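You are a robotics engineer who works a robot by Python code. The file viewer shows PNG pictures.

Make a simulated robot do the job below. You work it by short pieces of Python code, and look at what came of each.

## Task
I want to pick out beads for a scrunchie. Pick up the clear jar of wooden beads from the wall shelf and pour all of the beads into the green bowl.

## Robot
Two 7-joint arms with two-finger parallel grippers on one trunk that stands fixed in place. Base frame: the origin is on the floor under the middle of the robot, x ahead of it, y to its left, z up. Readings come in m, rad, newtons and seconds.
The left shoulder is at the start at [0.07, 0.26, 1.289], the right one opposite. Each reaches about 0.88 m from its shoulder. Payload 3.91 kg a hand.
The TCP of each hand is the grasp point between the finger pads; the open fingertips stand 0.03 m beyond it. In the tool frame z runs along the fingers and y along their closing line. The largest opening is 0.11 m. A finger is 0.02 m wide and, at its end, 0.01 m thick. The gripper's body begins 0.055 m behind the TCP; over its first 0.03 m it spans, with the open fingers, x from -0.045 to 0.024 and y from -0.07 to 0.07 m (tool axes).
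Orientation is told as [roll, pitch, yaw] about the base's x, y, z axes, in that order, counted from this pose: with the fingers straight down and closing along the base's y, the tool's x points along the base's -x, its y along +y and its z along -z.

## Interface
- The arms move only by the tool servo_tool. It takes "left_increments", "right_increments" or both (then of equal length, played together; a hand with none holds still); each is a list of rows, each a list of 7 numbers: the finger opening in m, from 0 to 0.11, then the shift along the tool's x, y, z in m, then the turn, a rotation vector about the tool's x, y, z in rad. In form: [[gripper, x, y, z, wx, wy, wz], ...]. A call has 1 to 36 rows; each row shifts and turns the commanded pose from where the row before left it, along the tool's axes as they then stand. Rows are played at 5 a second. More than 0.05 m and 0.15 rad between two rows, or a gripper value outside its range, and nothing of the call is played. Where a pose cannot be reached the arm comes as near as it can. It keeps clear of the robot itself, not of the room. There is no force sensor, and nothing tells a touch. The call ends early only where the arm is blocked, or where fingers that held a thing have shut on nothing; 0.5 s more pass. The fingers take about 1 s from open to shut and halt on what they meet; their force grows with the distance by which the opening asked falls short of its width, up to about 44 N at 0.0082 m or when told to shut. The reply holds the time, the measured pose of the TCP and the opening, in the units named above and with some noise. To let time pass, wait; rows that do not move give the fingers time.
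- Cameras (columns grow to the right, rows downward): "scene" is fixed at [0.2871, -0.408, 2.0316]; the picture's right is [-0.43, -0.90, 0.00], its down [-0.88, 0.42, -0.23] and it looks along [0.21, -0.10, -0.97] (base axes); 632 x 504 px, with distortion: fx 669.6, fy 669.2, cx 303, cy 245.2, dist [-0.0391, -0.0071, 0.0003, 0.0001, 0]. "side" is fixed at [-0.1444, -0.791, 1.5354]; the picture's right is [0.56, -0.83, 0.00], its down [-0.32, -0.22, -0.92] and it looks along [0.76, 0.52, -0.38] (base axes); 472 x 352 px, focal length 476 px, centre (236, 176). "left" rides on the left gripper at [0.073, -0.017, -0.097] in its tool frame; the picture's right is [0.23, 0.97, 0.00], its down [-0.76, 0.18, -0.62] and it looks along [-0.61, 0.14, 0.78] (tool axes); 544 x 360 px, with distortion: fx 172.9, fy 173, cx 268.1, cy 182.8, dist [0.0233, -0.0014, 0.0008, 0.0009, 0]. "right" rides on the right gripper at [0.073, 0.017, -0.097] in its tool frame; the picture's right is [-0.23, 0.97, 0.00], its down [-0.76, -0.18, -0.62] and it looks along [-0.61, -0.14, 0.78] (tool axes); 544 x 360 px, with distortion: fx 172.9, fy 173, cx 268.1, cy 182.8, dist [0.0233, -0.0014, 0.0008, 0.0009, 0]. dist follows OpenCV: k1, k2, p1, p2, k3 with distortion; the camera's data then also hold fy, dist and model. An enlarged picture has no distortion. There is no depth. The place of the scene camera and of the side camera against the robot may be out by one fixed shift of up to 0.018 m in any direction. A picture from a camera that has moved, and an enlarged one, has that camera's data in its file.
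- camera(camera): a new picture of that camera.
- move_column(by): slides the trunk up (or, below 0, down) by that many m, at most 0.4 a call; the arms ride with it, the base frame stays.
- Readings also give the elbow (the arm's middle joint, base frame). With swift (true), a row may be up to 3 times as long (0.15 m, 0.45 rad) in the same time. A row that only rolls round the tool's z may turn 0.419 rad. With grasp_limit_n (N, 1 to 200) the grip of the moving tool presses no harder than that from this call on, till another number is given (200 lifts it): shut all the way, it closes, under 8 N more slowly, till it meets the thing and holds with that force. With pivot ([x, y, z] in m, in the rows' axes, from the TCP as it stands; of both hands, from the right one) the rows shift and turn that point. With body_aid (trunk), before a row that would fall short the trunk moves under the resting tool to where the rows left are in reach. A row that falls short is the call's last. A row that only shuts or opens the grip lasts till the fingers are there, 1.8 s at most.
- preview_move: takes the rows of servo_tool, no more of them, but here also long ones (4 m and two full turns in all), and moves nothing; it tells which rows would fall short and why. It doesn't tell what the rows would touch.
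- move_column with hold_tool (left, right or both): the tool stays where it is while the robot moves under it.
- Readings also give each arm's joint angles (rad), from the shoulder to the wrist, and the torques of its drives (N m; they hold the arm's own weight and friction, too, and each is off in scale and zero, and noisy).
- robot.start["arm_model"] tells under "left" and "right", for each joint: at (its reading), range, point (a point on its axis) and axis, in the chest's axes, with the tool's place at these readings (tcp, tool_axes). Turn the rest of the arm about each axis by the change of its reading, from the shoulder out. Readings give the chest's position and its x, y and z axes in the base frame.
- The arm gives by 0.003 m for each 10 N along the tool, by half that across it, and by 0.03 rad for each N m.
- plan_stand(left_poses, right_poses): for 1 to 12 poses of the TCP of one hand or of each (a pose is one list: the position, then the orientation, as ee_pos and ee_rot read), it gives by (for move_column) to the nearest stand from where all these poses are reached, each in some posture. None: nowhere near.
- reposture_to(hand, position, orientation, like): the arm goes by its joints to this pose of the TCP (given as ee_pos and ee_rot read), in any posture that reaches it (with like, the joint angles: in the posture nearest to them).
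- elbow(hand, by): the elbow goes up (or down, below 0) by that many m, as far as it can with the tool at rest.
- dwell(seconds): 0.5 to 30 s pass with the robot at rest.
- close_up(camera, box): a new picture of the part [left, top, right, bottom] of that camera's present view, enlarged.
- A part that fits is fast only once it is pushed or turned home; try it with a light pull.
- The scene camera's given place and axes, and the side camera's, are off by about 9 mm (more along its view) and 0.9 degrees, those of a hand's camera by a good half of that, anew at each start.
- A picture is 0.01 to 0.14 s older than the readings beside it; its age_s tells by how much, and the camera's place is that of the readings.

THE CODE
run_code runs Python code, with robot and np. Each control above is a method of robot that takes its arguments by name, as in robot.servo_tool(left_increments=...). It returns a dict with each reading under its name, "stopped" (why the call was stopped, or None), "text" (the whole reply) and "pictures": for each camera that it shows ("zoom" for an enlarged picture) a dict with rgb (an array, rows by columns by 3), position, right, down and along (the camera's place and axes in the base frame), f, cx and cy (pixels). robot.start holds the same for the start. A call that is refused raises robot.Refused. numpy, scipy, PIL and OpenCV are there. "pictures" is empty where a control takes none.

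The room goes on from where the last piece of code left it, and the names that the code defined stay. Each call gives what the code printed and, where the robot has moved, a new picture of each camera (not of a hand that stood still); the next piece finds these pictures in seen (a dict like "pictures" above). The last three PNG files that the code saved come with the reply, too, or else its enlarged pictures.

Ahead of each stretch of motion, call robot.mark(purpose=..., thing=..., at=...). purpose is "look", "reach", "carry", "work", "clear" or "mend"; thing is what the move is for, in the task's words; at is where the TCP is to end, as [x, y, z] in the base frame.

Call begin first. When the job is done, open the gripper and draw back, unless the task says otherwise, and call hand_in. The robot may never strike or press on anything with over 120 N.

Request:
begin()

```text
The code runs in /workdir/runs/start0.
clock: 0.0
left_ee_pos: [0.3883, -0.0106, 1.3823]
left_ee_rot: [0.0, 0.002, -0.001]
left_finger_gap: 0.11
left_joint angles: [2.845, -0.058, -2.164, 1.677, -0.602, 1.187, -2.745]
left_joint torques: [13.56, 9.71, 1.45, -5.44, 0.11, -0.01, 0.12]
left_elbow: [0.1936, 0.2129, 1.6444]
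right_ee_pos: [0.3359, -0.4368, 1.3928]
right_ee_rot: [0.0, -0.001, 0.0]
right_finger_gap: 0.1098
right_joint angles: [0.056, 2.56, 0.293, 1.897, -1.436, 1.031, 2.105]
right_joint torques: [6.31, 9.11, 4.66, -5.04, 0.04, -0.04, -0.09]
right_elbow: [0.0813, -0.4593, 1.6114]
trunk travel left (down, up): [-0.799, 0.141]
chest position: [-0.0004, 0.0004, 1.2892]
chest axes: [[1.0, -0.0004, -0.0001], [0.0004, 1.0, 0.0002], [0.0001, -0.0002, 1.0]]
at 0 s; pictures: scene, right, left, side
```

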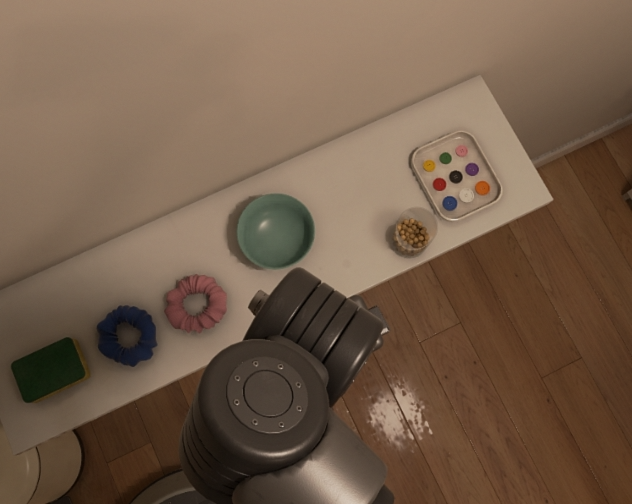

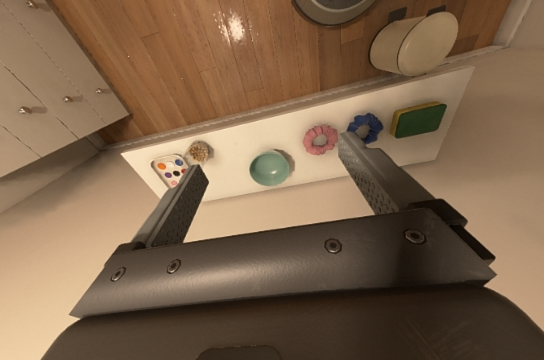

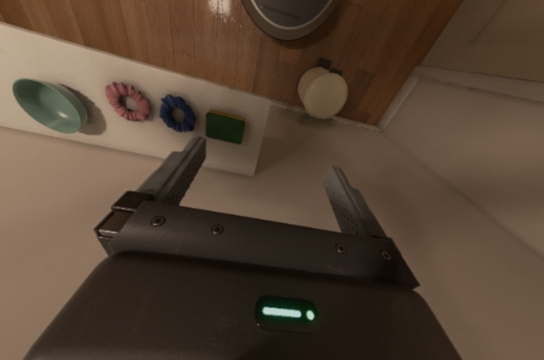

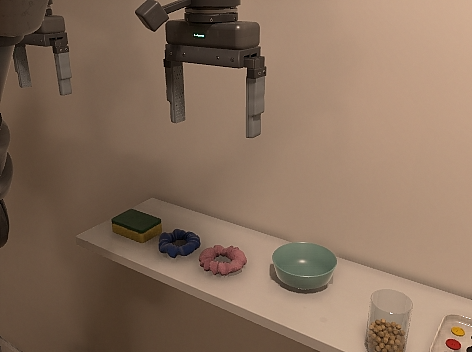

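```python
import json
print(robot.start.keys())
for k,v in robot.start.items():
    if k not in('pictures',): print(k, v)
for c,p in robot.start['pictures'].items():
    print(c,{k:(v if k!='rgb' else v.shape) for k,v in p.items()})
from PIL import Image
def zoom(cam,box,name):
    r=robot.close_up(camera=cam,box=box)
    p=r['pictures']['zoom']
    Image.fromarray(p['rgb']).save(name)
    print(name,{k:(v if k!='rgb' else v.shape) for k,v in p.items()})
    return p
z1=zoom('scene',[360,180,470,280],'z1.png')
z2=zoom('side',[340,270,450,352],'z2.png')
z3=zoom('right',[160,120,240,180],'z3.png')
```

```text
dict_keys(['stopped', 'text', 'clock', 'left_ee_pos', 'left_ee_rot', 'left_finger_gap', 'left_joint angles', 'left_joint torques', 'left_elbow', 'right_ee_pos', 'right_ee_rot', 'right_finger_gap', 'right_joint angles', 'right_joint torques', 'right_elbow', 'trunk travel left (down, up)', 'chest position', 'chest axes', 'pictures', 'arm_model'])
stopped None
text clock: 0.0
left_ee_pos: [0.3883, -0.0106, 1.3823]
left_ee_rot: [0.0, 0.002, -0.001]
left_finger_gap: 0.11
left_joint angles: [2.845, -0.058, -2.164, 1.677, -0.602, 1.187, -2.745]
left_joint torques: [13.56, 9.71, 1.45, -5.44, 0.11, -0.01, 0.12]
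left_elbow: [0.1936, 0.2129, 1.6444]
right_ee_pos: [0.3359, -0.4368, 1.3928]
right_ee_rot: [0.0, -0.001, 0.0]
right_finger_gap: 0.1098
right_joint angles: [0.056, 2.56, 0.293, 1.897, -1.436, 1.031, 2.105]
right_joint torques: [6.31, 9.11, 4.66, -5.04, 0.04, -0.04, -0.09]
right_elbow: [0.0813, -0.4593, 1.6114]
trunk travel left (down, up): [-0.799, 0.141]
chest position: [-0.0004, 0.0004, 1.2892]
chest axes: [[1.0, -0.0004, -0.0001], [0.0004, 1.0, 0.0002], [0.0001, -0.0002, 1.0]]
clock 0.0
left_ee_pos [0.3883, -0.0106, 1.3823]
left_ee_rot [0.0, 0.002, -0.001]
left_finger_gap 0.11
left_joint angles [2.845, -0.058, -2.164, 1.677, -0.602, 1.187, -2.745]
left_joint torques [13.56, 9.71, 1.45, -5.44, 0.11, -0.01, 0.12]
left_elbow [0.1936, 0.2129, 1.6444]
right_ee_pos [0.3359, -0.4368, 1.3928]
right_ee_rot [0.0, -0.001, 0.0]
right_finger_gap 0.1098
right_joint angles [0.056, 2.56, 0.293, 1.897, -1.436, 1.031, 2.105]
right_joint torques [6.31, 9.11, 4.66, -5.04, 0.04, -0.04, -0.09]
right_elbow [0.0813, -0.4593, 1.6114]
trunk travel left (down, up) [-0.799, 0.141]
chest position [-0.0004, 0.0004, 1.2892]
chest axes [[1.0, -0.0004, -0.0001], [0.0004, 1.0, 0.0002], [0.0001, -0.0002, 1.0]]
arm_model {'left': {'at': [2.84436, -0.05725, -2.16334, 1.67674, -0.60249, 1.18682, -2.7461], 'range': [[-1.15192, 2.96706], [-0.40143, 2.56563], [-2.56563, 2.56563], [0.03491, 2.51327], [-1.46608, 1.46608], [-2.00713, 2.00713], [-3.00197, 3.00197]], 'point': [[0.0699, 0.188, 0.0], [0.0699, 0.2604, 0.0], [0.103, 0.2539, 0.1084], [0.1966, 0.2131, 0.3548], [0.3202, 0.0189, 0.312], [0.3865, -0.0088, 0.2829], [0.3865, -0.0088, 0.2279]], 'axis': [[0.0, -1.0, 0.0002], [-0.9562, 0.0001, 0.2927], [-0.2923, 0.0571, -0.9546], [0.8025, 0.5575, -0.2124], [-0.3456, 0.1443, -0.9272], [0.3856, 0.9226, -0.0002],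 [-0.0001, 0.0003, 1.0]], 'slides': [False, False, False, False, False, False, False], 'tcp': [0.3865, -0.0089, 0.0929], 'tool_axes': [[-1.0, 0.0004, -0.0001], [0.0004, 1.0, -0.0003], [0.0001, -0.0003, -1.0]]}, 'right': {'at': [0.0555, 2.56005, 0.29374, 1.89805, -1.43658, 1.03097, 2.10522], 'range': [[-1.15192, 2.96706], [-0.40143, 2.56563], [-2.56563, 2.56563], [0.03491, 2.51327], [-1.46608, 1.46608], [-2.00713, 2.00713], [-3.00197, 3.00197]], 'point': [[0.0699, -0.1875, 0.0001], [0.0699, -0.2599, 0.0001], [0.0646, -0.3223, 0.0949], [0.0817, -0.4602, 0.3224], [0.3013, -0.3798, 0.3334], [0.3352, -0.4371, 0.2936], [0.3353, -0.4371, 0.2386]], 'axis': [[0.0, -1.0, 0.0002], [-0.9985, 0.0, -0.0556], [-0.0464, -0.5492, 0.8344], [-0.3182, 0.7999, 0.5088], [0.2603, -0.4423, 0.8582], [0.8608, 0.509, 0.0012], [0.0015, -0.0001, -1.0]], 'slides': [False, False, False, False, False, False, False], 'tcp': [0.3355, -0.4371, 0.1036], 'tool_axes': [[-1.0, 0.0004, -0.0015], [0.0004, 1.0, -0.0001], [0.0015, -0.0001, -1.0]]}}
scene {'position': array([ 0.2871, -0.408 ,  2.0316]), 'right': array([-0.4312, -0.9022,  0.    ]), 'down': array([-0.8777,  0.4195, -0.2318]), 'along': array([ 0.2092, -0.1   , -0.9728]), 'f': 669.6, 'cx': 303.0, 'cy': 245.2, 'fy': 669.2, 'dist': array([-0.0391, -0.0071,  0.0003,  0.0001,  0.    ]), 'model': 'radial', 'age_s': 0.108, 'rgb': (504, 632, 3)}
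right {'position': array([ 0.262 , -0.4202,  1.4893]), 'right': array([2.272e-01, 9.739e-01, 4.000e-04]), 'down': array([ 0.7613, -0.1779,  0.6235]), 'along': array([ 0.6073, -0.1414, -0.7818]), 'f': 172.9, 'cx': 268.1, 'cy': 182.8, 'fy': 173.0, 'dist': array([ 0.0233, -0.0014,  0.0008,  0.0009,  0.    ]), 'model': 'radial', 'age_s': 0.025, 'rgb': (360, 544, 3)}
left {'position': array([ 0.313 , -0.0263,  1.4799]), 'right': array([-2.254e-01,  9.742e-01, -1.000e-04]), 'down': array([0.7614, 0.1762, 0.6239]), 'along': array([ 0.6079,  0.1406, -0.7815]), 'f': 172.9, 'cx': 268.1, 'cy': 182.8, 'fy': 173.0, 'dist': array([ 0.0233, -0.0014,  0.0008,  0.0009,  0.    ]), 'model': 'radial', 'age_s': 0.023, 'rgb': (360, 544, 3)}
side {'position': array([-0.1444, -0.791 ,  1.5354]), 'right': array([ 0.5636, -0.8261,  0.    ]), 'down': array([-0.3167, -0.2161, -0.9236]), 'along': array([ 0.763 ,  0.5205, -0.3834]), 'f': 475.5, 'cx': 236.0, 'cy': 176.0, 'age_s': 0.089, 'rgb': (352, 472, 3)}
z1.png {'position': array([ 0.2871, -0.408 ,  2.0316]), 'right': array([-0.4312, -0.9022,  0.    ]), 'down': array([-0.8777,  0.4195, -0.2318]), 'along': array([ 0.2092, -0.1   , -0.9728]), 'f': 3367.6, 'cx': -248.6, 'cy': 328.8, 'age_s': 0.108, 'rgb': (504, 632, 3)}
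z2.png {'position': array([-0.1444, -0.791 ,  1.5354]), 'right': array([ 0.5636, -0.8261,  0.    ]), 'down': array([-0.3167, -0.2161, -0.9236]), 'along': array([ 0.763 ,  0.5205, -0.3834]), 'f': 2040.3, 'cx': -446.3, 'cy': -403.2, 'age_s': 0.089, 'rgb': (352, 472, 3)}
z3.png {'position': array([ 0.262 , -0.4202,  1.4893]), 'right': array([2.272e-01, 9.739e-01, 4.000e-04]), 'down': array([ 0.7613, -0.1779,  0.6235]), 'along': array([ 0.6073, -0.1414, -0.7818]), 'f': 1036.9, 'cx': 677.9, 'cy': 375.1, 'age_s': 0.025, 'rgb': (358, 544, 3)}
at 0 s; pictures: z1.png, z2.png, z3.png
```

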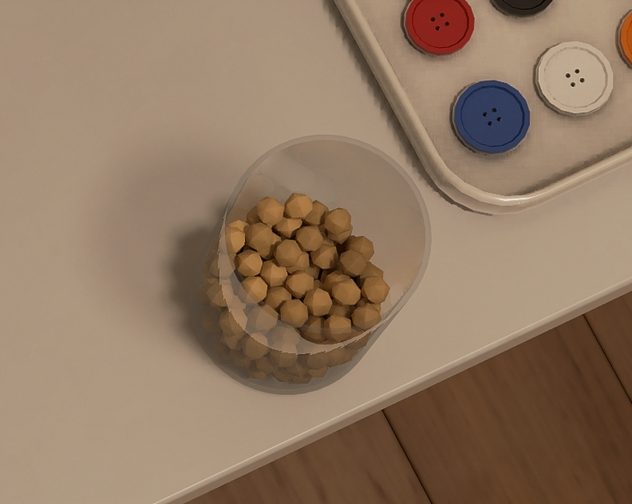

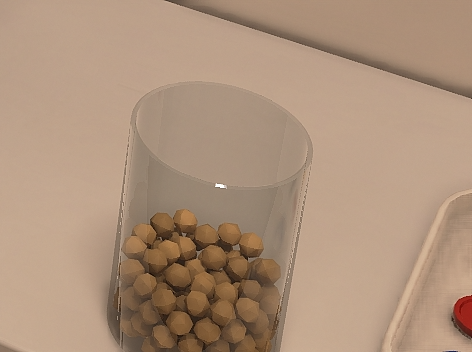

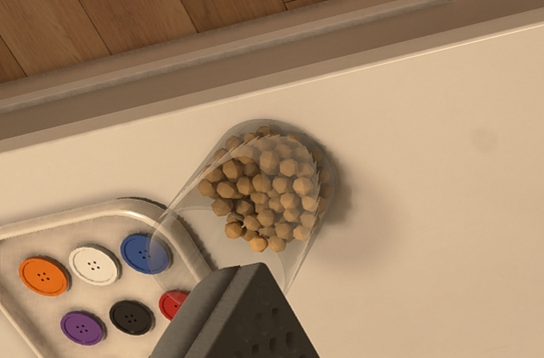

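```python
z4=zoom('scene',[215,180,335,280],'z4.png')
z5=zoom('side',[260,228,350,298],'z5.png')
z6=zoom('right',[225,137,315,197],'z6.png')
```

```text
z4.png {'position': array([ 0.2871, -0.408 ,  2.0316]), 'right': array([-0.4312, -0.9022,  0.    ]), 'down': array([-0.8777,  0.4195, -0.2318]), 'along': array([ 0.2092, -0.1   , -0.9728]), 'f': 3370.4, 'cx': 457.2, 'cy': 328.7, 'age_s': 0.108, 'rgb': (504, 632, 3)}
z5.png {'position': array([-0.1444, -0.791 ,  1.5354]), 'right': array([ 0.5636, -0.8261,  0.    ]), 'down': array([-0.3167, -0.2161, -0.9236]), 'along': array([ 0.763 ,  0.5205, -0.3834]), 'f': 2391.1, 'cx': -111.0, 'cy': -261.5, 'age_s': 0.089, 'rgb': (352, 472, 3)}
z6.png {'position': array([ 0.262 , -0.4202,  1.4893]), 'right': array([2.272e-01, 9.739e-01, 4.000e-04]), 'down': array([ 0.7613, -0.1779,  0.6235]), 'along': array([ 0.6073, -0.1414, -0.7818]), 'f': 1034.1, 'cx': 260.9, 'cy': 273.5, 'age_s': 0.025, 'rgb': (358, 544, 3)}
at 0 s; pictures: z4.png, z5.png, z6.png
```

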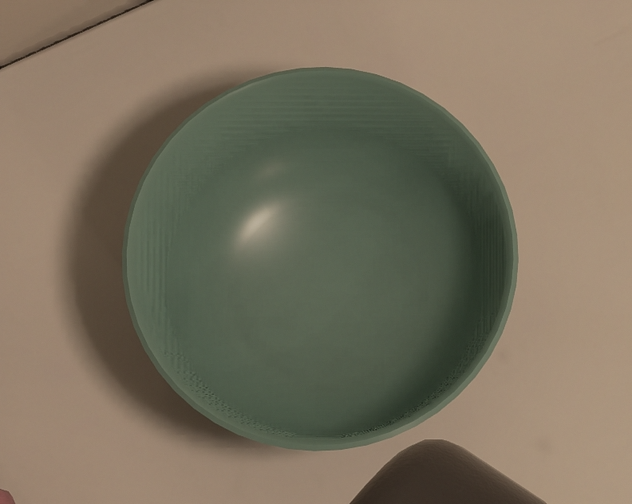

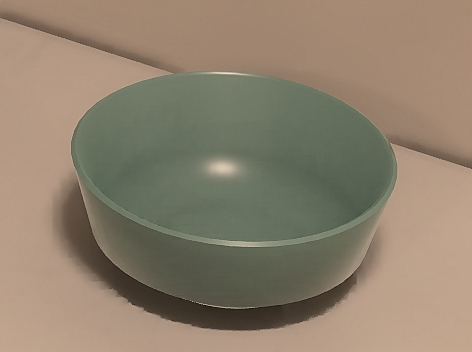

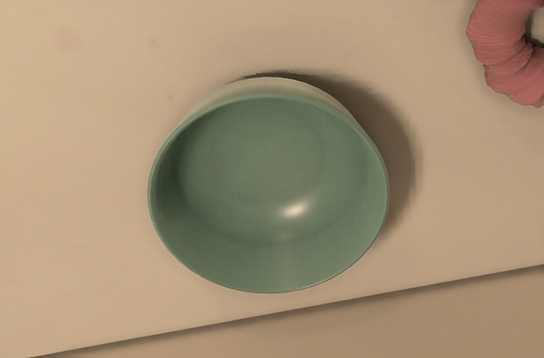

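```python
import cv2
from scipy.optimize import least_squares
from scipy.spatial.transform import Rotation as Rot
def ray(p,u,v):
    fx=p['f'];fy=p.get('fy',fx)
    if 'dist' in p and p['dist'] is not None:
        K=np.array([[fx,0,p['cx']],[0,fy,p['cy']],[0,0,1]])
        x,y=cv2.undistortPointsIter(np.array([[[u,v]]],float),K,np.array(p['dist'],float),None,None,(3,50,1e-9))[0,0]
    else:
        x=(u-p['cx'])/fx;y=(v-p['cy'])/fy
    d=x*np.array(p['right'])+y*np.array(p['down'])+np.array(p['along'])
    return np.array(p['position']),d/np.linalg.norm(d)
def proj(p,X):
    X=np.atleast_2d(X)-p['position']
    c=np.stack([X@p['right'],X@p['down'],X@p['along']],1)
    fx=p['f'];fy=p.get('fy',fx)
    K=np.array([[fx,0,p['cx']],[0,fy,p['cy']],[0,0,1]])
    d=np.array(p['dist'],float) if 'dist' in p else np.zeros(5)
    return cv2.projectPoints(c,np.zeros(3),np.zeros(3),K,d)[0][:,0]
def onz(p,u,v,z):
    o,d=ray(p,u,v);return o+d*(z-o[2])/d[2]
def tri(obs):
    A=np.zeros((3,3));b=np.zeros(3);rs=[]
    for p,u,v in obs:
        o,d=ray(p,u,v);M=np.eye(3)-np.outer(d,d);A+=M;b+=M@o;rs.append((o,M))
    X=np.linalg.solve(A,b)
    return X,[round(float(np.linalg.norm(M@(X-o))),4) for o,M in rs]
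def fitcirc(obs,x0):
    def f(x):
        r=[]
        for p,pts in obs:
            for u,v in pts:
                X=onz(p,u,v,x[2]);r.append(np.hypot(X[0]-x[0],X[1]-x[1])-x[3])
        return r
    s=least_squares(f,x0);return s.x.round(4),np.sqrt(np.mean(s.fun**2)).round(4)
P=robot.start['pictures']
b4=(z4,[(123,262),(518,256),(322,67),(318,450),(181,125),(460,122),(178,392),(460,394)])
b5=(z5,[(71,148),(397,172),(230,71),(245,247),(130,85),(340,98),(120,210),(360,220)])
b6=(z6,[(148,197),(389,197),(268,293),(265,94),(180,262),(355,262)])
print('bowl',fitcirc([b4,b5,b6],[.55,-.45,1.0,.06]))
for a in([b4,b5],[b4,b6],[b5,b6]):print(fitcirc(a,[.55,-.45,1.0,.06]))
j1=(z1,[(324,135),(431,237),(218,250),(318,354),(250,163),(400,163),(247,322),(400,316)])
j2=(z2,[(131,118),(313,152),(190,81),(250,190),(220,187),(280,108),(160,163)])
print('jar',fitcirc([j1,j2],[.4,-.65,1.05,.03]))
print('shelf corners')
print(tri([(P['scene'],481,75),(P['right'],156,196)]))
print('front right',tri([(P['scene'],553,199),(P['right'],121,153)]))
print('front left',tri([(P['scene'],17,452),(P['right'],473,68),(P['left'],270,100),(P['side'],76,236)]))
print('back left',tri([(P['right'],435,160),(P['left'],254,175),(P['side'],152,198)]))
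print('blue button',tri([(z1,491,117),(z3,146,254)]))
print('white button',tri([(z1,574,78),(z3,95,265)]))
```

```text
bowl (array([ 0.5348, -0.4803,  1.0702,  0.0588]), np.float64(0.0041))
(array([ 0.5308, -0.4798,  1.0707,  0.0579]), np.float64(0.0006))
(array([ 0.5241, -0.4779,  1.0985,  0.0559]), np.float64(0.0008))
(array([ 0.5431, -0.4788,  1.0646,  0.0594]), np.float64(0.0039))
jar (array([ 0.438 , -0.6594,  1.1131,  0.03  ]), np.float64(0.0016))
shelf corners
(array([ 0.62510977, -0.92469235,  1.00373151]), [0.0236, 0.0236])
front right (array([ 0.4031885 , -0.89127566,  1.04025558]), [0.0042, 0.0042])
front left (array([0.40872948, 0.00229578, 1.02313425]), [0.0059, 0.0044, 0.0068, 0.0047])
back left (array([0.64665453, 0.00630881, 1.02272821]), [0.006, 0.0026, 0.0058])
blue button (array([ 0.46233546, -0.73574729,  1.05748258]), [0.0035, 0.0035])
white button (array([ 0.46290007, -0.76491354,  1.05576622]), [0.0037, 0.0037])
at 0 s; pictures: none, as the robot has not moved
```

```python
z7=zoom('side',[150,40,290,145],'z7.png')
z8=zoom('side',[0,25,110,105],'z8.png')
z9=zoom('side',[65,180,205,280],'z9.png')
```

```text
z7.png {'position': array([-0.1444, -0.791 ,  1.5354]), 'right': array([ 0.5636, -0.8261,  0.    ]), 'down': array([-0.3167, -0.2161, -0.9236]), 'along': array([ 0.763 ,  0.5205, -0.3834]), 'f': 1594.1, 'cx': 289.6, 'cy': 455.9, 'age_s': 0.089, 'rgb': (352, 472, 3)}
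z8.png {'position': array([-0.1444, -0.791 ,  1.5354]), 'right': array([ 0.5636, -0.8261,  0.    ]), 'down': array([-0.3167, -0.2161, -0.9236]), 'along': array([ 0.763 ,  0.5205, -0.3834]), 'f': 2040.3, 'cx': 1012.7, 'cy': 652.3, 'age_s': 0.089, 'rgb': (352, 472, 3)}
z9.png {'position': array([-0.1444, -0.791 ,  1.5354]), 'right': array([ 0.5636, -0.8261,  0.    ]), 'down': array([-0.3167, -0.2161, -0.9236]), 'along': array([ 0.763 ,  0.5205, -0.3834]), 'f': 1603.1, 'cx': 576.5, 'cy': -6.1, 'age_s': 0.089, 'rgb': (352, 472, 3)}
at 0 s; pictures: z7.png, z8.png, z9.png
```

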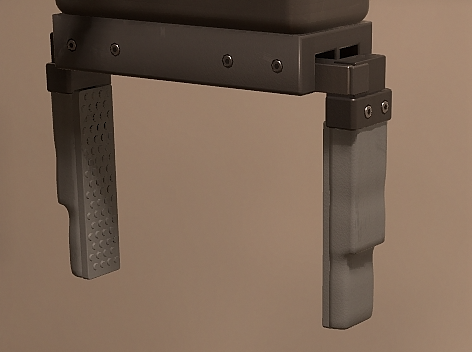

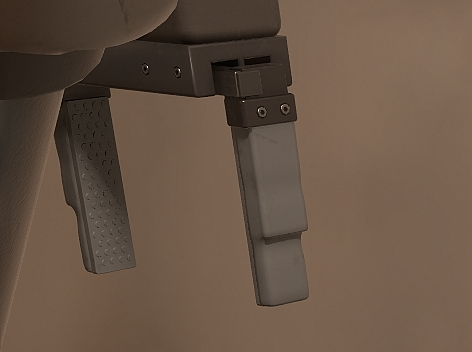

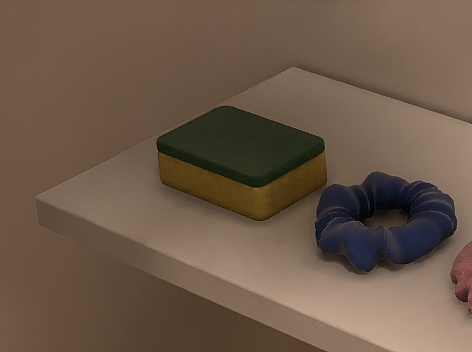

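```python
z10=zoom('right',[110,130,230,210],'z10.png')
z11=zoom('right',[325,60,485,166],'z11.png')
z12=zoom('left',[170,85,360,210],'z12.png')
```

```text
z10.png {'position': array([ 0.262 , -0.4202,  1.4893]), 'right': array([2.272e-01, 9.739e-01, 4.000e-04]), 'down': array([ 0.7613, -0.1779,  0.6235]), 'along': array([ 0.6073, -0.1414, -0.7818]), 'f': 776.6, 'cx': 706.9, 'cy': 236.3, 'age_s': 0.025, 'rgb': (358, 544, 3)}
z11.png {'position': array([ 0.262 , -0.4202,  1.4893]), 'right': array([2.272e-01, 9.739e-01, 4.000e-04]), 'down': array([ 0.7613, -0.1779,  0.6235]), 'along': array([ 0.6073, -0.1414, -0.7818]), 'f': 591.4, 'cx': -182.5, 'cy': 414.5, 'age_s': 0.025, 'rgb': (358, 544, 3)}
z12.png {'position': array([ 0.313 , -0.0263,  1.4799]), 'right': array([-2.254e-01,  9.742e-01, -1.000e-04]), 'down': array([0.7614, 0.1762, 0.6239]), 'along': array([ 0.6079,  0.1406, -0.7815]), 'f': 498.4, 'cx': 281.1, 'cy': 280.0, 'age_s': 0.023, 'rgb': (358, 544, 3)}
at 0 s; pictures: z10.png, z11.png, z12.png
```

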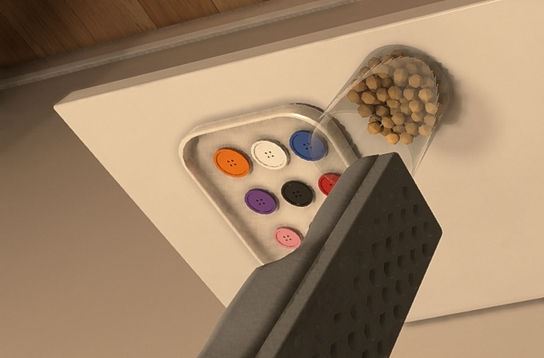

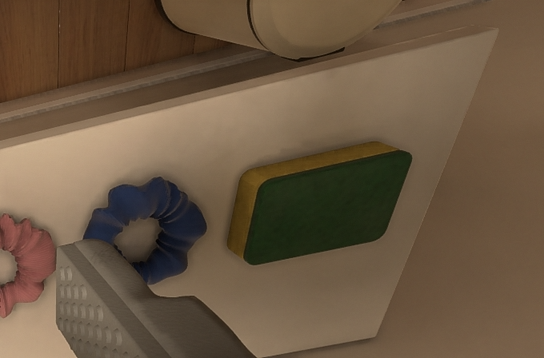

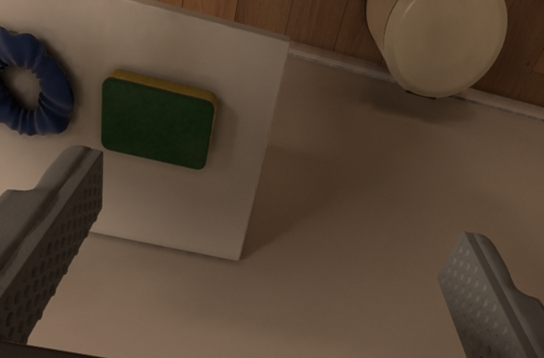

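```python
z13=zoom('scene',[380,60,590,228],'z13.png')
z14=zoom('scene',[0,310,190,462],'z14.png')
z15=zoom('side',[393,293,472,352],'z15.png')
```

```text
z13.png {'position': array([ 0.2871, -0.408 ,  2.0316]), 'right': array([-0.4312, -0.9022,  0.    ]), 'down': array([-0.8777,  0.4195, -0.2318]), 'along': array([ 0.2092, -0.1   , -0.9728]), 'f': 1984.3, 'cx': -228.2, 'cy': 555.3, 'age_s': 0.108, 'rgb': (504, 632, 3)}
z14.png {'position': array([ 0.2871, -0.408 ,  2.0316]), 'right': array([-0.4312, -0.9022,  0.    ]), 'down': array([-0.8777,  0.4195, -0.2318]), 'along': array([ 0.2092, -0.1   , -0.9728]), 'f': 2181.1, 'cx': 1000.2, 'cy': -211.5, 'age_s': 0.108, 'rgb': (504, 632, 3)}
z15.png {'position': array([-0.1444, -0.791 ,  1.5354]), 'right': array([ 0.5636, -0.8261,  0.    ]), 'down': array([-0.3167, -0.2161, -0.9236]), 'along': array([ 0.763 ,  0.5205, -0.3834]), 'f': 2836.9, 'cx': -936.0, 'cy': -698.0, 'age_s': 0.089, 'rgb': (352, 472, 3)}
at 0 s; pictures: z13.png, z14.png, z15.png
```

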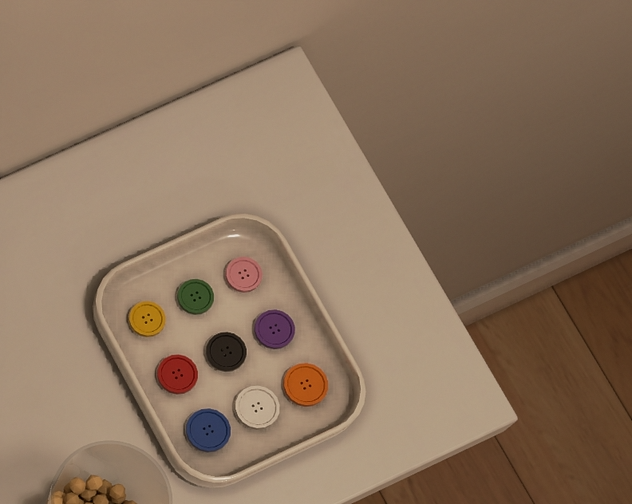

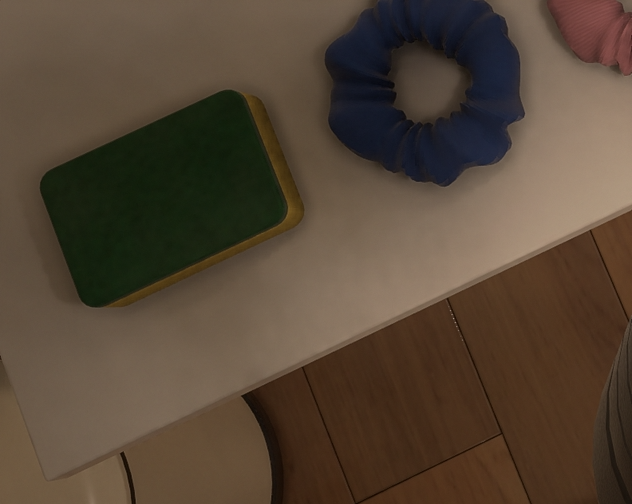

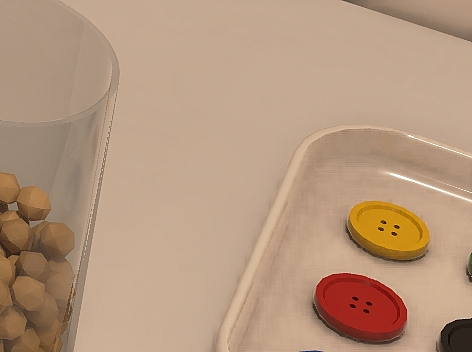

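```python
camof={id(z1):'scene',id(z4):'scene',id(z13):'scene',id(z14):'scene',id(z2):'side',id(z5):'side',id(z7):'side',id(z8):'side',id(z9):'side',id(z15):'side',id(z3):'right',id(z6):'right',id(z10):'right',id(z11):'right',id(z12):'left'}
for c in P: camof[id(P[c])]=c
cams=['scene','side','right','left']
def corr(p,d):
    q=dict(p);R=Rot.from_rotvec(d[3:]).as_matrix()
    q['position']=p['position']+d[:3]
    for k in('right','down','along'):q[k]=R@p[k]
    return q
btn={'blue':[(z13,208,430),(z10,308,146),(z1,491,117),(z3,146,254)],
'white':[(z13,258,407),(z10,269,155)],'orange':[(z13,306,384),(z10,231,162)],'purple':[(z13,275,329),(z10,261,202)],
'black':[(z13,227,351),(z10,297,194)],'pink':[(z13,244,274),(z10,288,238)],'red':[(z13,177,374),(z15,361,304)],'yellow':[(z13,147,319),(z15,389,228)]}
cor={'fr':[(z13,517,419),(z10,54,106)],'fl':[(z14,47,480),(z11,498,29),(z12,289,41),(z9,36,196)],'bl':[(z11,376,339),(z12,239,260),(z9,293,67)],'br':[(z13,299,46)]}
Tr=np.array([0.3359,-0.4368,1.3928]);Tl=np.array([0.3883,-0.0106,1.3823])
known=[(z7,88,279,Tr+[-.01,.055,-.03]),(z7,120,268,Tr+[.01,.055,-.03]),(z7,323,327,Tr+[-.01,-.055,-.03]),
(z8,97,273,Tl+[-.01,.055,-.03]),(z8,135,266,Tl+[.01,.055,-.03]),(z8,257,305,Tl+[-.01,-.055,-.03]),
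(z10,396,152,Tr+[-.01,-.055,-.03]),(z10,442,231,Tr+[.01,-.055,-.03]),(z11,56,247,Tr+[-.01,.055,-.03]),(z11,57,325,Tr+[.01,.055,-.03]),
(z12,103,150,Tl+[-.01,-.055,-.03]),(z12,102,207,Tl+[.01,-.055,-.03]),(z12,466,232,Tl+[-.01,.055,-.03]),(z12,438,277,Tl+[.01,.055,-.03])]
for p,u,v,X in known: print(camof[id(p)],(u,v),proj(p,X).round(0))
bn=list(btn);cn=list(cor)
j3=(z3,[(149,250),(200,205),(165,218),(160,288)])
def unpack(x):
    D={c:x[6*i:6*i+6] for i,c in enumerate(cams)};k=24
    zb,zs=x[k],x[k+1];k+=2
    B={n:np.r_[x[k+2*i:k+2*i+2],zb] for i,n in enumerate(bn)};k+=2*len(bn)
    C={n:np.r_[x[k+2*i:k+2*i+2],zs] for i,n in enumerate(cn)};k+=2*len(cn)
    return D,B,C,x[k:k+4],x[k+4:k+8]
def res(x):
    D,B,C,bowl,jar=unpack(x);r=[]
    cp=lambda p:corr(p,D[camof[id(p)]])
    def pr(p,u,v,X,s):
        o,d=ray(cp(p),u,v);e=(X-o)-d*(d@(X-o));r.extend(e/s)
    for n in bn:
        for p,u,v in btn[n]:pr(p,u,v,B[n],.0007)
    for n in cn:
        for p,u,v in cor[n]:pr(p,u,v,C[n],.0015)
    for p,u,v,X in known:pr(p,u,v,X,.001)
    for c,obs in((bowl,[b4,b5,b6]),(jar,[j1,j2])):
        for p,pts in obs:
            for u,v in pts:
                X=onz(cp(p),u,v,c[2]);r.append((np.hypot(*(X[:2]-c[:2]))-c[3])/.001)
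    for c in cams:
        s=1 if c in('scene','side') else .55
        r.extend(D[c][:3]/(.007*s));r.extend(D[c][3:]/(.01*s))
    return np.array(r)
x0=np.r_[np.zeros(24),1.03,1.025,np.concatenate([onz(*btn[n][0],1.03)[:2] for n in bn]),np.concatenate([onz(*cor[n][0],1.025)[:2] for n in cn]),.53,-.48,1.07,.058,.438,-.66,1.11,.03]
s=least_squares(res,x0,x_scale=.01,loss='soft_l1')
D,B,C,bowl,jar=unpack(s.x)
np.set_printoptions(precision=4,suppress=True,linewidth=150)
print(D);print(B);print(C);print('bowl',bowl,'jar',jar,'rms',np.sqrt(np.mean(s.fun**2)))
cov=np.linalg.inv(s.jac.T@s.jac);print(np.sqrt(np.diag(cov))[[24,25,-8,-7,-6,-5,-4,-3,-2,-1]])
```

```text
side (88, 279) [[107. 261.]]
side (120, 268) [[139. 250.]]
side (323, 327) [[339. 307.]]
side (97, 273) [[120. 253.]]
side (135, 266) [[160. 245.]]
side (257, 305) [[278. 283.]]
right (396, 152) [[417. 144.]]
right (442, 231) [[461. 225.]]
right (56, 247) [[ 49. 249.]]
right (57, 325) [[ 48. 325.]]
left (103, 150) [[ 84. 143.]]
left (102, 207) [[ 85. 206.]]
left (466, 232) [[462. 222.]]
left (438, 277) [[434. 273.]]
{'scene': array([ 0.0099, -0.0062, -0.0035,  0.0031, -0.0015,  0.0028]), 'side': array([ 0.0052, -0.0004,  0.0048,  0.0032, -0.0003, -0.0064]), 'right': array([ 0.0033,  0.001 , -0.0066, -0.0014, -0.0021, -0.006 ]), 'left': array([-0.0034, -0.0035,  0.003 , -0.0052, -0.0046,  0.0033])}
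{'blue': array([ 0.4754, -0.7469,  1.0347]), 'white': array([ 0.4755, -0.7768,  1.0347]), 'orange': array([ 0.4752, -0.8056,  1.0347]), 'purple': array([ 0.5095, -0.8055,  1.0347]), 'black': array([ 0.5095, -0.7767,  1.0347]), 'pink': array([ 0.5437, -0.8054,  1.0347]), 'red': array([ 0.5094, -0.7467,  1.0347]), 'yellow': array([ 0.5432, -0.7469,  1.0347])}
{'fr': array([ 0.4116, -0.8976,  1.0298]), 'fl': array([ 0.4117, -0.0023,  1.0298]), 'bl': array([ 0.6488, -0.002 ,  1.0298]), 'br': array([ 0.6493, -0.8986,  1.0298])}
bowl [ 0.5405 -0.4818  1.075   0.0577] jar [ 0.4497 -0.6612  1.1145  0.0298] rms 0.5883177943766124
[0.0038 0.0032 0.0024 0.0015 0.003  0.0005 0.0023 0.0024 0.0028 0.0005]
at 0 s; pictures: none, as the robot has not moved
```

```python
cp=lambda p:corr(p,D[camof[id(p)]])
def circ(c,r,z,n=72):
    t=np.linspace(0,2*np.pi,n);return np.c_[c[0]+r*np.cos(t),c[1]+r*np.sin(t),np.full(n,z)]
def overlay(p,curves,name,sc=2):
    im=cv2.resize(p['rgb'],None,fx=sc,fy=sc,interpolation=cv2.INTER_CUBIC)
    for X in curves:
        for u,v in proj(p,X): cv2.circle(im,(int((u+.5)*sc),int((v+.5)*sc)),1,(255,0,0),-1)
    Image.fromarray(im).save(name)
cv=[circ(jar,jar[3],jar[2]),circ(jar,jar[3],1.03)]
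overlay(cp(z1),cv,'o1.png');overlay(cp(z2),cv,'o2.png');overlay(cp(z3),cv,'o3.png')
for u,v in[(95,310),(175,465),(210,485),(365,400),(275,225),(240,213)]:print(onz(cp(z13),u,v,1.043))
print(robot.start['arm_model']['right'])
```

```text
[ 0.5575 -0.7219  1.043 ]
[ 0.4646 -0.72    1.043 ]
[ 0.4475 -0.7312  1.043 ]
[ 0.4533 -0.8256  1.043 ]
[ 0.5588 -0.8303  1.043 ]
[ 0.5728 -0.8168  1.043 ]
{'at': [0.0555, 2.56005, 0.29374, 1.89805, -1.43658, 1.03097, 2.10522], 'range': [[-1.15192, 2.96706], [-0.40143, 2.56563], [-2.56563, 2.56563], [0.03491, 2.51327], [-1.46608, 1.46608], [-2.00713, 2.00713], [-3.00197, 3.00197]], 'point': [[0.0699, -0.1875, 0.0001], [0.0699, -0.2599, 0.0001], [0.0646, -0.3223, 0.0949], [0.0817, -0.4602, 0.3224], [0.3013, -0.3798, 0.3334], [0.3352, -0.4371, 0.2936], [0.3353, -0.4371, 0.2386]], 'axis': [[0.0, -1.0, 0.0002], [-0.9985, 0.0, -0.0556], [-0.0464, -0.5492, 0.8344], [-0.3182, 0.7999, 0.5088], [0.2603, -0.4423, 0.8582], [0.8608, 0.509, 0.0012], [0.0015, -0.0001, -1.0]], 'slides': [False, False, False, False, False, False, False], 'tcp': [0.3355, -0.4371, 0.1036], 'tool_axes': [[-1.0, 0.0004, -0.0015], [0.0004, 1.0, -0.0001], [0.0015, -0.0001, -1.0]]}
at 0 s; pictures: o1.png, o2.png, o3.png
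```

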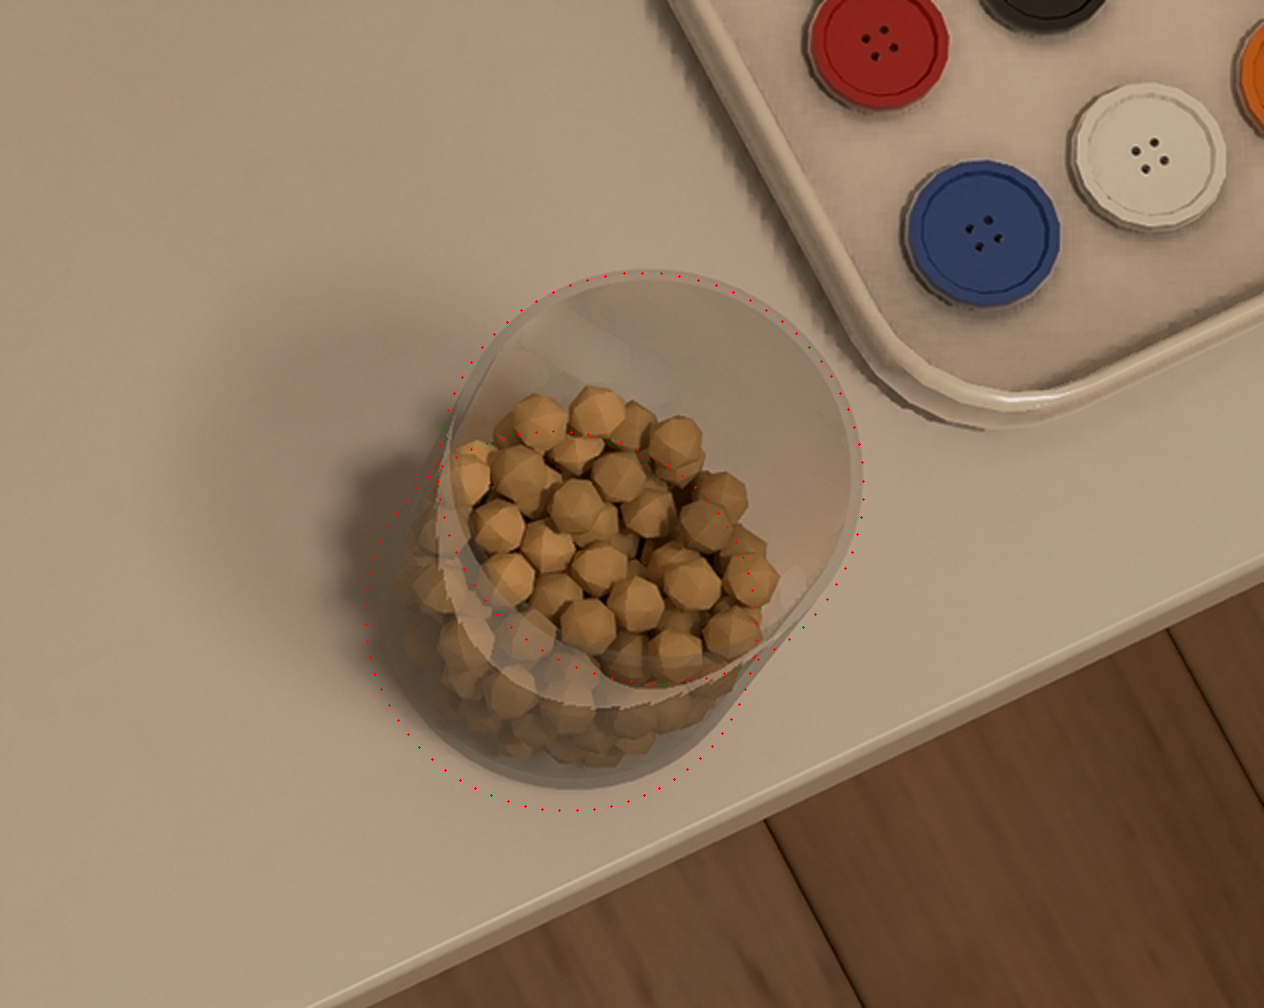

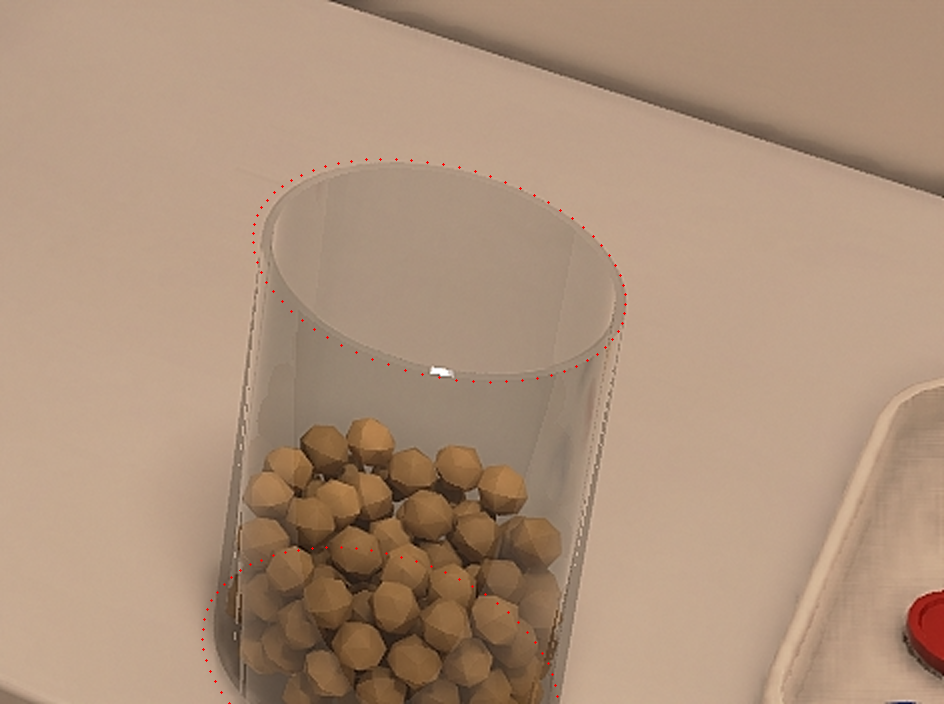

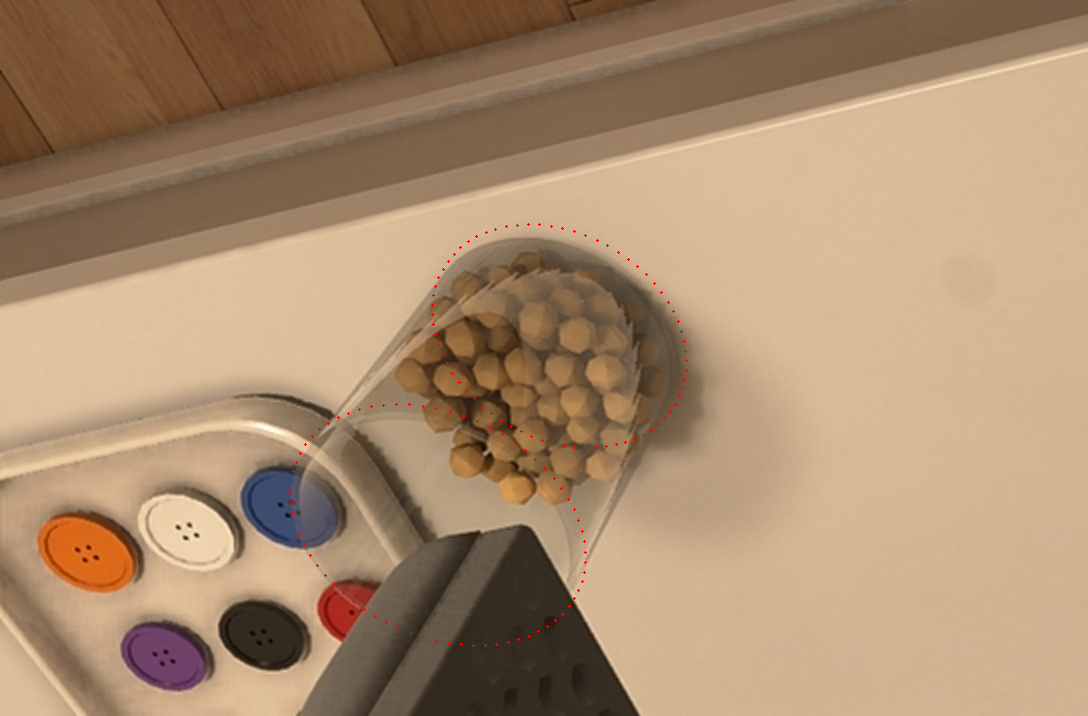

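```python
JAR=np.array([0.451,-0.662]);ZS=1.03;JH=0.085;JR=0.029;BOWL=np.array([0.5405,-0.4818]);BR=.0577;BZ=1.075
AM=robot.start['arm_model']['right']
q_at=np.array(AM['at']);rng=np.array(AM['range']);pts=np.array(AM['point']);axs=np.array(AM['axis']);axs/=np.linalg.norm(axs,axis=1)[:,None]
R0=np.diag([-1.,1,-1])
def fk(q,cz=1.2892):
    R=np.eye(3);t=np.zeros(3);J=[]
    for i in range(7):
        J.append(R@pts[i]+t)
        Ri=Rot.from_rotvec(axs[i]*(q[i]-q_at[i])).as_matrix()
        t=R@(pts[i]-Ri@pts[i])+t;R=R@Ri
    c=np.array([0,0,cz])
    return R@np.array(AM['tcp'])+t+c,R@np.array(AM['tool_axes']).T,np.array(J)+c
def R_of(rpy):return Rot.from_euler('xyz',rpy).as_matrix()@R0
def rpy_of(R):return Rot.from_matrix(R@R0.T).as_euler('xyz')
def ik(p,R,q0,cz=1.2892,w=.002):
    def f(q):
        a,b,_=fk(q,cz);return np.r_[a-p,.3*Rot.from_matrix(b@R.T).as_rotvec(),w*(q-q0)]
    s=least_squares(f,np.clip(q0,rng[:,0]+1e-3,rng[:,1]-1e-3),bounds=(rng[:,0],rng[:,1]))
    return s.x,np.linalg.norm(s.fun[:6])
Rx=lambda a:Rot.from_rotvec([a,0,0]).as_matrix();Ry=lambda a:Rot.from_rotvec([0,a,0]).as_matrix();Rz=lambda a:Rot.from_rotvec([0,0,a]).as_matrix()
d2r=np.deg2rad
def Rg(up,pitch,yaw):
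    R=Rz(d2r(yaw))@Ry(d2r(-90+pitch))@R0
    return R@Rz(np.pi) if up else R
rs=np.random.RandomState(0)
for up in(0,1):
  for pitch in(5,25):
    R=Rg(up,pitch,0);p=np.r_[JAR,1.068]
    print('up',up,'pitch',pitch)
    for k in range(5):
        q0=q_at if k==0 else rs.uniform(rng[:,0],rng[:,1])
        q,e=ik(p,R,q0)
        if e<2e-3:
            q2=q
            for th in np.linspace(0,130,6): q2,e2=ik(np.array([.54,-.55,1.13]),Rx(-d2r(th))@R,q2)
            print(k,q.round(2),fk(q)[2][3].round(2),'| pour',q2.round(2),round(e2,4))
```

```text
up 0 pitch 5
0 [-0.28  1.69 -0.9   1.68  1.09 -0.07  1.6 ] [ 0.09 -0.64  1.31] | pour [ 0.01  1.46 -0.64  1.97  0.75 -0.36 -1.08] 0.0
1 [-0.23  0.66  0.94  1.71 -0.85  0.02  0.77] [ 0.02 -0.51  1.01] | pour [-0.12  0.7   0.47  1.99 -0.31 -0.31 -1.43] 0.0
2 [ 2.42  2.14 -2.51  1.75 -0.07  0.14  1.1 ] [-0.04 -0.59  1.13] | pour [ 1.74  1.46 -2.57  1.96  0.98 -0.41 -1.01] 0.0
up 0 pitch 25
0 [ 0.14  1.85 -1.09  1.8   0.52 -0.05  1.69] [ 0.07 -0.63  1.37] | pour [ 0.19  1.18 -0.79  1.94  1.14 -0.44 -1.5 ] 0.0
up 1 pitch 5
1 [ 0.44  1.66 -1.5   1.69  0.97 -0.02 -1.59] [ 0.07 -0.64  1.29] | pour [-1.15  2.57 -0.75  1.6   1.45 -0.87 -3.  ] 0.109
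2 [-0.43  0.78  0.8   1.74 -0.54  0.1  -2.24] [-0.01 -0.54  1.05] | pour [-1.15  2.57 -0.75  1.6   1.45 -0.87 -3.  ] 0.109
3 [ 2.62  1.42  2.42  1.67  1.16 -0.1  -1.52] [ 0.11 -0.64  1.31] | pour [ 1.9   0.35  2.31  1.74  1.47 -1.17 -3.  ] 0.0981
up 1 pitch 25
2 [ 0.07  0.71  1.07  1.69 -1.47 -0.39 -2.23] [ 0.1  -0.53  1.02] | pour [ 1.82  0.94 -2.57  1.95 -1.47 -2.01 -1.5 ] 0.0302
3 [ 2.6   1.11  2.29  1.77  0.96 -0.16 -1.27] [ 0.16 -0.61  1.4 ] | pour [ 1.68  0.1   2.28  1.97  0.74 -2.01 -2.09] 0.0
at 0 s; pictures: none, as the robot has not moved
```

```python
zg=zoom('side',[120,0,310,142],'zg.png');camof[id(zg)]='side'
def box(x,y,z,n=7):
    g=np.array(np.meshgrid(np.linspace(*x,n),np.linspace(*y,n),np.linspace(*z,n))).reshape(3,-1).T
    on=sum(np.isclose(g[:,i],a[0])|np.isclose(g[:,i],a[1]) for i,a in enumerate((x,y,z)))
    return g[on>=2]
def handpts(g):
    h=g/2;L={}
    L['f']=np.vstack([box((-.01,.01),(s*h,s*(h+.01)),(0,.03)) for s in(1,-1)]+[box((-.01,.01),(s*h,s*(h+.015)),(-.055,.005),13) for s in(1,-1)])
    L['rail']=box((-.018,.018),(-.06,.06),(-.075,-.055),13)
    L['body']=box((-.045,.024),(-.055,.055),(-.11,-.075),13)
    L['cam']=box((.055,.1),(-.005,.04),(-.13,-.085))
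    return L
L=handpts(.11)
overlay(cp(zg),[Tr+v@R0.T for v in L.values()],'o1.png')
print('tray corner',tri([(cp(z13),112,262),(cp(z15),335,130)]))
for zt in(1.04,1.045,1.05):print(zt,onz(cp(z15),262,245,zt),onz(cp(z1),385,90,zt),onz(cp(z3),190,240,zt))
```

```text
zg.png {'position': array([-0.1444, -0.791 ,  1.5354]), 'right': array([ 0.5636, -0.8261,  0.    ]), 'down': array([-0.3167, -0.2161, -0.9236]), 'along': array([ 0.763 ,  0.5205, -0.3834]), 'f': 1178.7, 'cx': 288.1, 'cy': 436.3, 'age_s': 0.089, 'rgb': (352, 472, 3)}
tray corner (array([ 0.5739, -0.7345,  1.042 ]), [0.0085, 0.0085])
1.04 [ 0.5109 -0.7216  1.04  ] [ 0.4959 -0.7197  1.04  ] [ 0.4706 -0.7172  1.04  ]
1.045 [ 0.5044 -0.7223  1.045 ] [ 0.4949 -0.7182  1.045 ] [ 0.4683 -0.7138  1.045 ]
1.05 [ 0.4979 -0.723   1.05  ] [ 0.4939 -0.7167  1.05  ] [ 0.4659 -0.7105  1.05  ]
at 0 s; pictures: zg.png, o1.png
```

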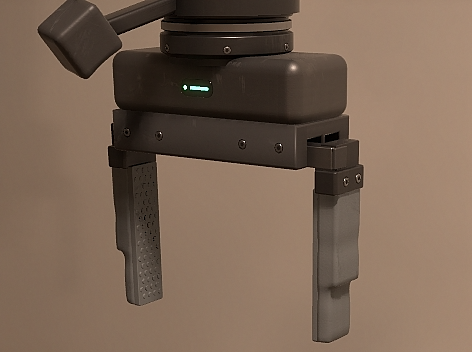

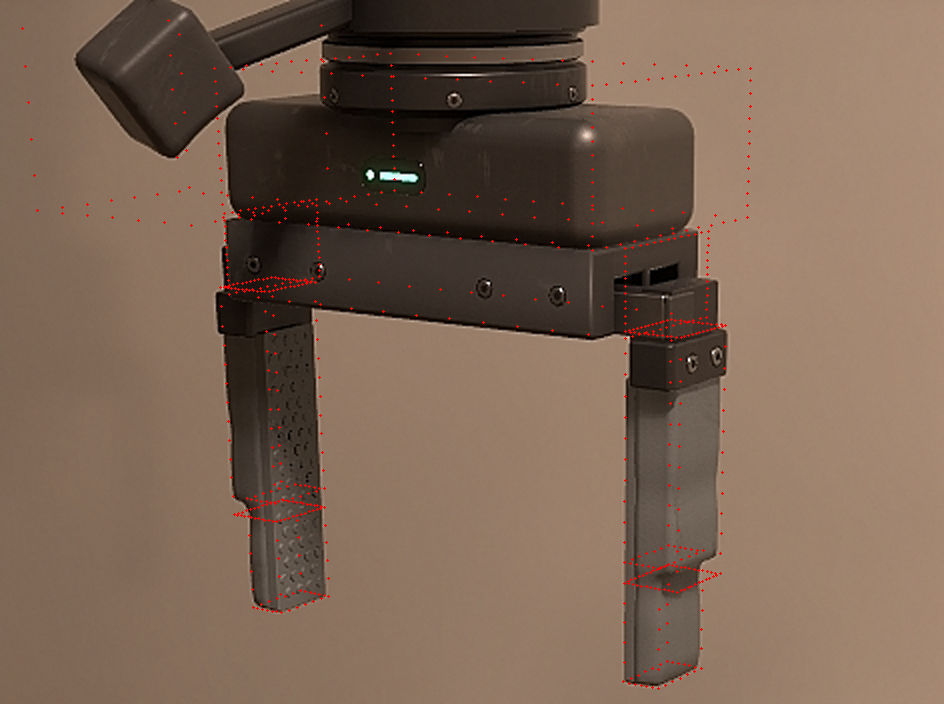

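```python
from scipy.spatial.transform import Slerp
def rows_from(p,R,poses,g):
    rows=[];gs=np.broadcast_to(g,(len(poses),))
    for (p2,R2),gi in zip(poses,gs):
        rows.append([float(gi),*map(float,R.T@(p2-p)),*map(float,Rot.from_matrix(R.T@R2).as_rotvec())]);p,R=p2,R2
    return rows
def ease(n,a=.25):
    t=np.linspace(0,1,2001);v=np.clip(np.minimum(t,1-t)/a,0,1);s=np.cumsum(v);s/=s[-1]
    return np.interp(np.arange(1,n+1)/n,t,s)
def slerp(Ra,Rb,s):return Rot.from_rotvec(s*Rot.from_matrix(Rb@Ra.T).as_rotvec()).as_matrix()@Ra
def line(pa,Ra,pb,Rb,n):return [(pa+s*(pb-pa),slerp(Ra,Rb,s)) for s in ease(n)]
def chk(rows):
    a=np.array(rows);return len(a),np.linalg.norm(a[:,1:4],axis=1).max().round(4),np.linalg.norm(a[:,4:],axis=1).max().round(3)
GH=0.034;PITCH=10;YAW=-12
RG=Rg(0,PITCH,YAW);PG=np.r_[JAR,ZS+GH]
PPRE=PG-RG[:,2]*0.08
cur_p=np.array(robot.start['right_ee_pos']);cur_R=R_of(robot.start['right_ee_rot'])
reach=line(cur_p,cur_R,PPRE,RG,16)
# jar frame: origin at TCP on the axis, z = jar axis, y = pouring side
def pour_pose(th,lip,az,spin,top=JH-GH):
    F=Rz(d2r(az))@Rx(-d2r(th))
    R=F@Rz(-d2r(spin))@Rg(0,PITCH,0)
    return np.array(lip)-F@np.array([0,JR,top]),R
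for sp in(-15,15):print(sp,pour_pose(90,[0,0,0],0,sp)[1][:,2])
def jarpts(gh=GH):
    X=np.vstack([circ((0,0),JR,z,49) for z in np.linspace(-gh,JH-gh,25)]);return X@Rg(0,PITCH,0)
def dbowl(X):
    r=np.hypot(*(X[:,:2]-BOWL).T);z=X[:,2]
    prof=np.c_[np.interp(np.linspace(0,1,30),[0,.6,1],[BR,.052,.03]),np.interp(np.linspace(0,1,30),[0,.6,1],[BZ,BZ-.027,ZS])]
    return np.min(np.hypot(r[:,None]-prof[:,0],z[:,None]-prof[:,1]))
def clear(p,R):
    H=handpts(.058);H['jar']=jarpts()
    return {k:(round(dbowl(p+v@R.T)*1e3),round(((p+v@R.T)[:,2].min()-ZS)*1e3)) for k,v in H.items()}
AZ=-20
u=Rz(d2r(AZ))@np.array([0,1,0])
for sp in(0,-15):
  for th,back,h in[(50,.028,.046),(60,.025,.036),(70,.022,.028),(80,.02,.022),(90,.02,.016),(100,.02,.012),(115,.018,.01),(130,.016,.01)]:
    lip=np.r_[BOWL,BZ+h]-u*back
    p,R=pour_pose(th,lip,AZ,sp);print(sp,th,p,clear(p,R))
rows=rows_from(cur_p,cur_R,reach+line(PPRE,RG,PG,RG,5),.09);print(chk(rows))
print(robot.preview_move(right_increments=rows)['text'])
```

```text
-15 [ 0.9513 -0.1736 -0.2549]
15 [ 0.9513 -0.1736  0.2549]
0 50 [ 0.5112 -0.5623  1.1104] {'f': (1, 40), 'rail': (4, 29), 'body': (22, 31), 'cam': (75, -4), 'jar': (16, 36)}
0 60 [ 0.5119 -0.5604  1.1106] {'f': (1, 37), 'rail': (2, 25), 'body': (16, 28), 'cam': (80, 4), 'jar': (15, 38)}
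0 70 [ 0.5132 -0.5568  1.1128] {'f': (1, 38), 'rail': (5, 24), 'body': (10, 27), 'cam': (82, 17), 'jar': (14, 44)}
0 80 [ 0.5148 -0.5525  1.1167] {'f': (0, 42), 'rail': (7, 26), 'body': (9, 31), 'cam': (84, 33), 'jar': (15, 52)}
0 90 [ 0.5162 -0.5485  1.12  ] {'f': (2, 46), 'rail': (10, 30), 'body': (10, 35), 'cam': (87, 50), 'jar': (16, 61)}
0 100 [ 0.5182 -0.5431  1.1244] {'f': (6, 48), 'rail': (12, 30), 'body': (11, 29), 'cam': (89, 61), 'jar': (18, 57)}
0 115 [ 0.5227 -0.5306  1.1328] {'f': (13, 55), 'rail': (13, 35), 'body': (10, 26), 'cam': (91, 80), 'jar': (26, 55)}
0 130 [ 0.528 -0.516  1.14 ] {'f': (21, 64), 'rail': (15, 44), 'body': (10, 27), 'cam': (95, 100), 'jar': (34, 55)}
-15 50 [ 0.5112 -0.5623  1.1104] {'f': (2, 36), 'rail': (25, 42), 'body': (44, 48), 'cam': (89, 17), 'jar': (16, 36)}
-15 60 [ 0.5119 -0.5604  1.1106] {'f': (1, 34), 'rail': (20, 39), 'body': (38, 47), 'cam': (92, 28), 'jar': (15, 38)}
-15 70 [ 0.5132 -0.5568  1.1128] {'f': (1, 35), 'rail': (19, 39), 'body': (32, 48), 'cam': (93, 42), 'jar': (14, 44)}
-15 80 [ 0.5148 -0.5525  1.1167] {'f': (1, 40), 'rail': (19, 43), 'body': (27, 52), 'cam': (95, 60), 'jar': (15, 52)}
-15 90 [ 0.5162 -0.5485  1.12  ] {'f': (5, 44), 'rail': (20, 45), 'body': (23, 54), 'cam': (96, 76), 'jar': (16, 61)}
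-15 100 [ 0.5182 -0.5431  1.1244] {'f': (8, 49), 'rail': (21, 46), 'body': (22, 49), 'cam': (98, 87), 'jar': (18, 57)}
-15 115 [ 0.5227 -0.5306  1.1328] {'f': (15, 59), 'rail': (23, 51), 'body': (21, 46), 'cam': (101, 106), 'jar': (26, 55)}
-15 130 [ 0.528 -0.516  1.14 ] {'f': (25, 70), 'rail': (25, 58), 'body': (20, 46), 'cam': (105, 124), 'jar': (34, 55)}
(21, np.float64(0.0316), np.float64(0.117))
every row is in reach
at 0 s; pictures: scene, side
```

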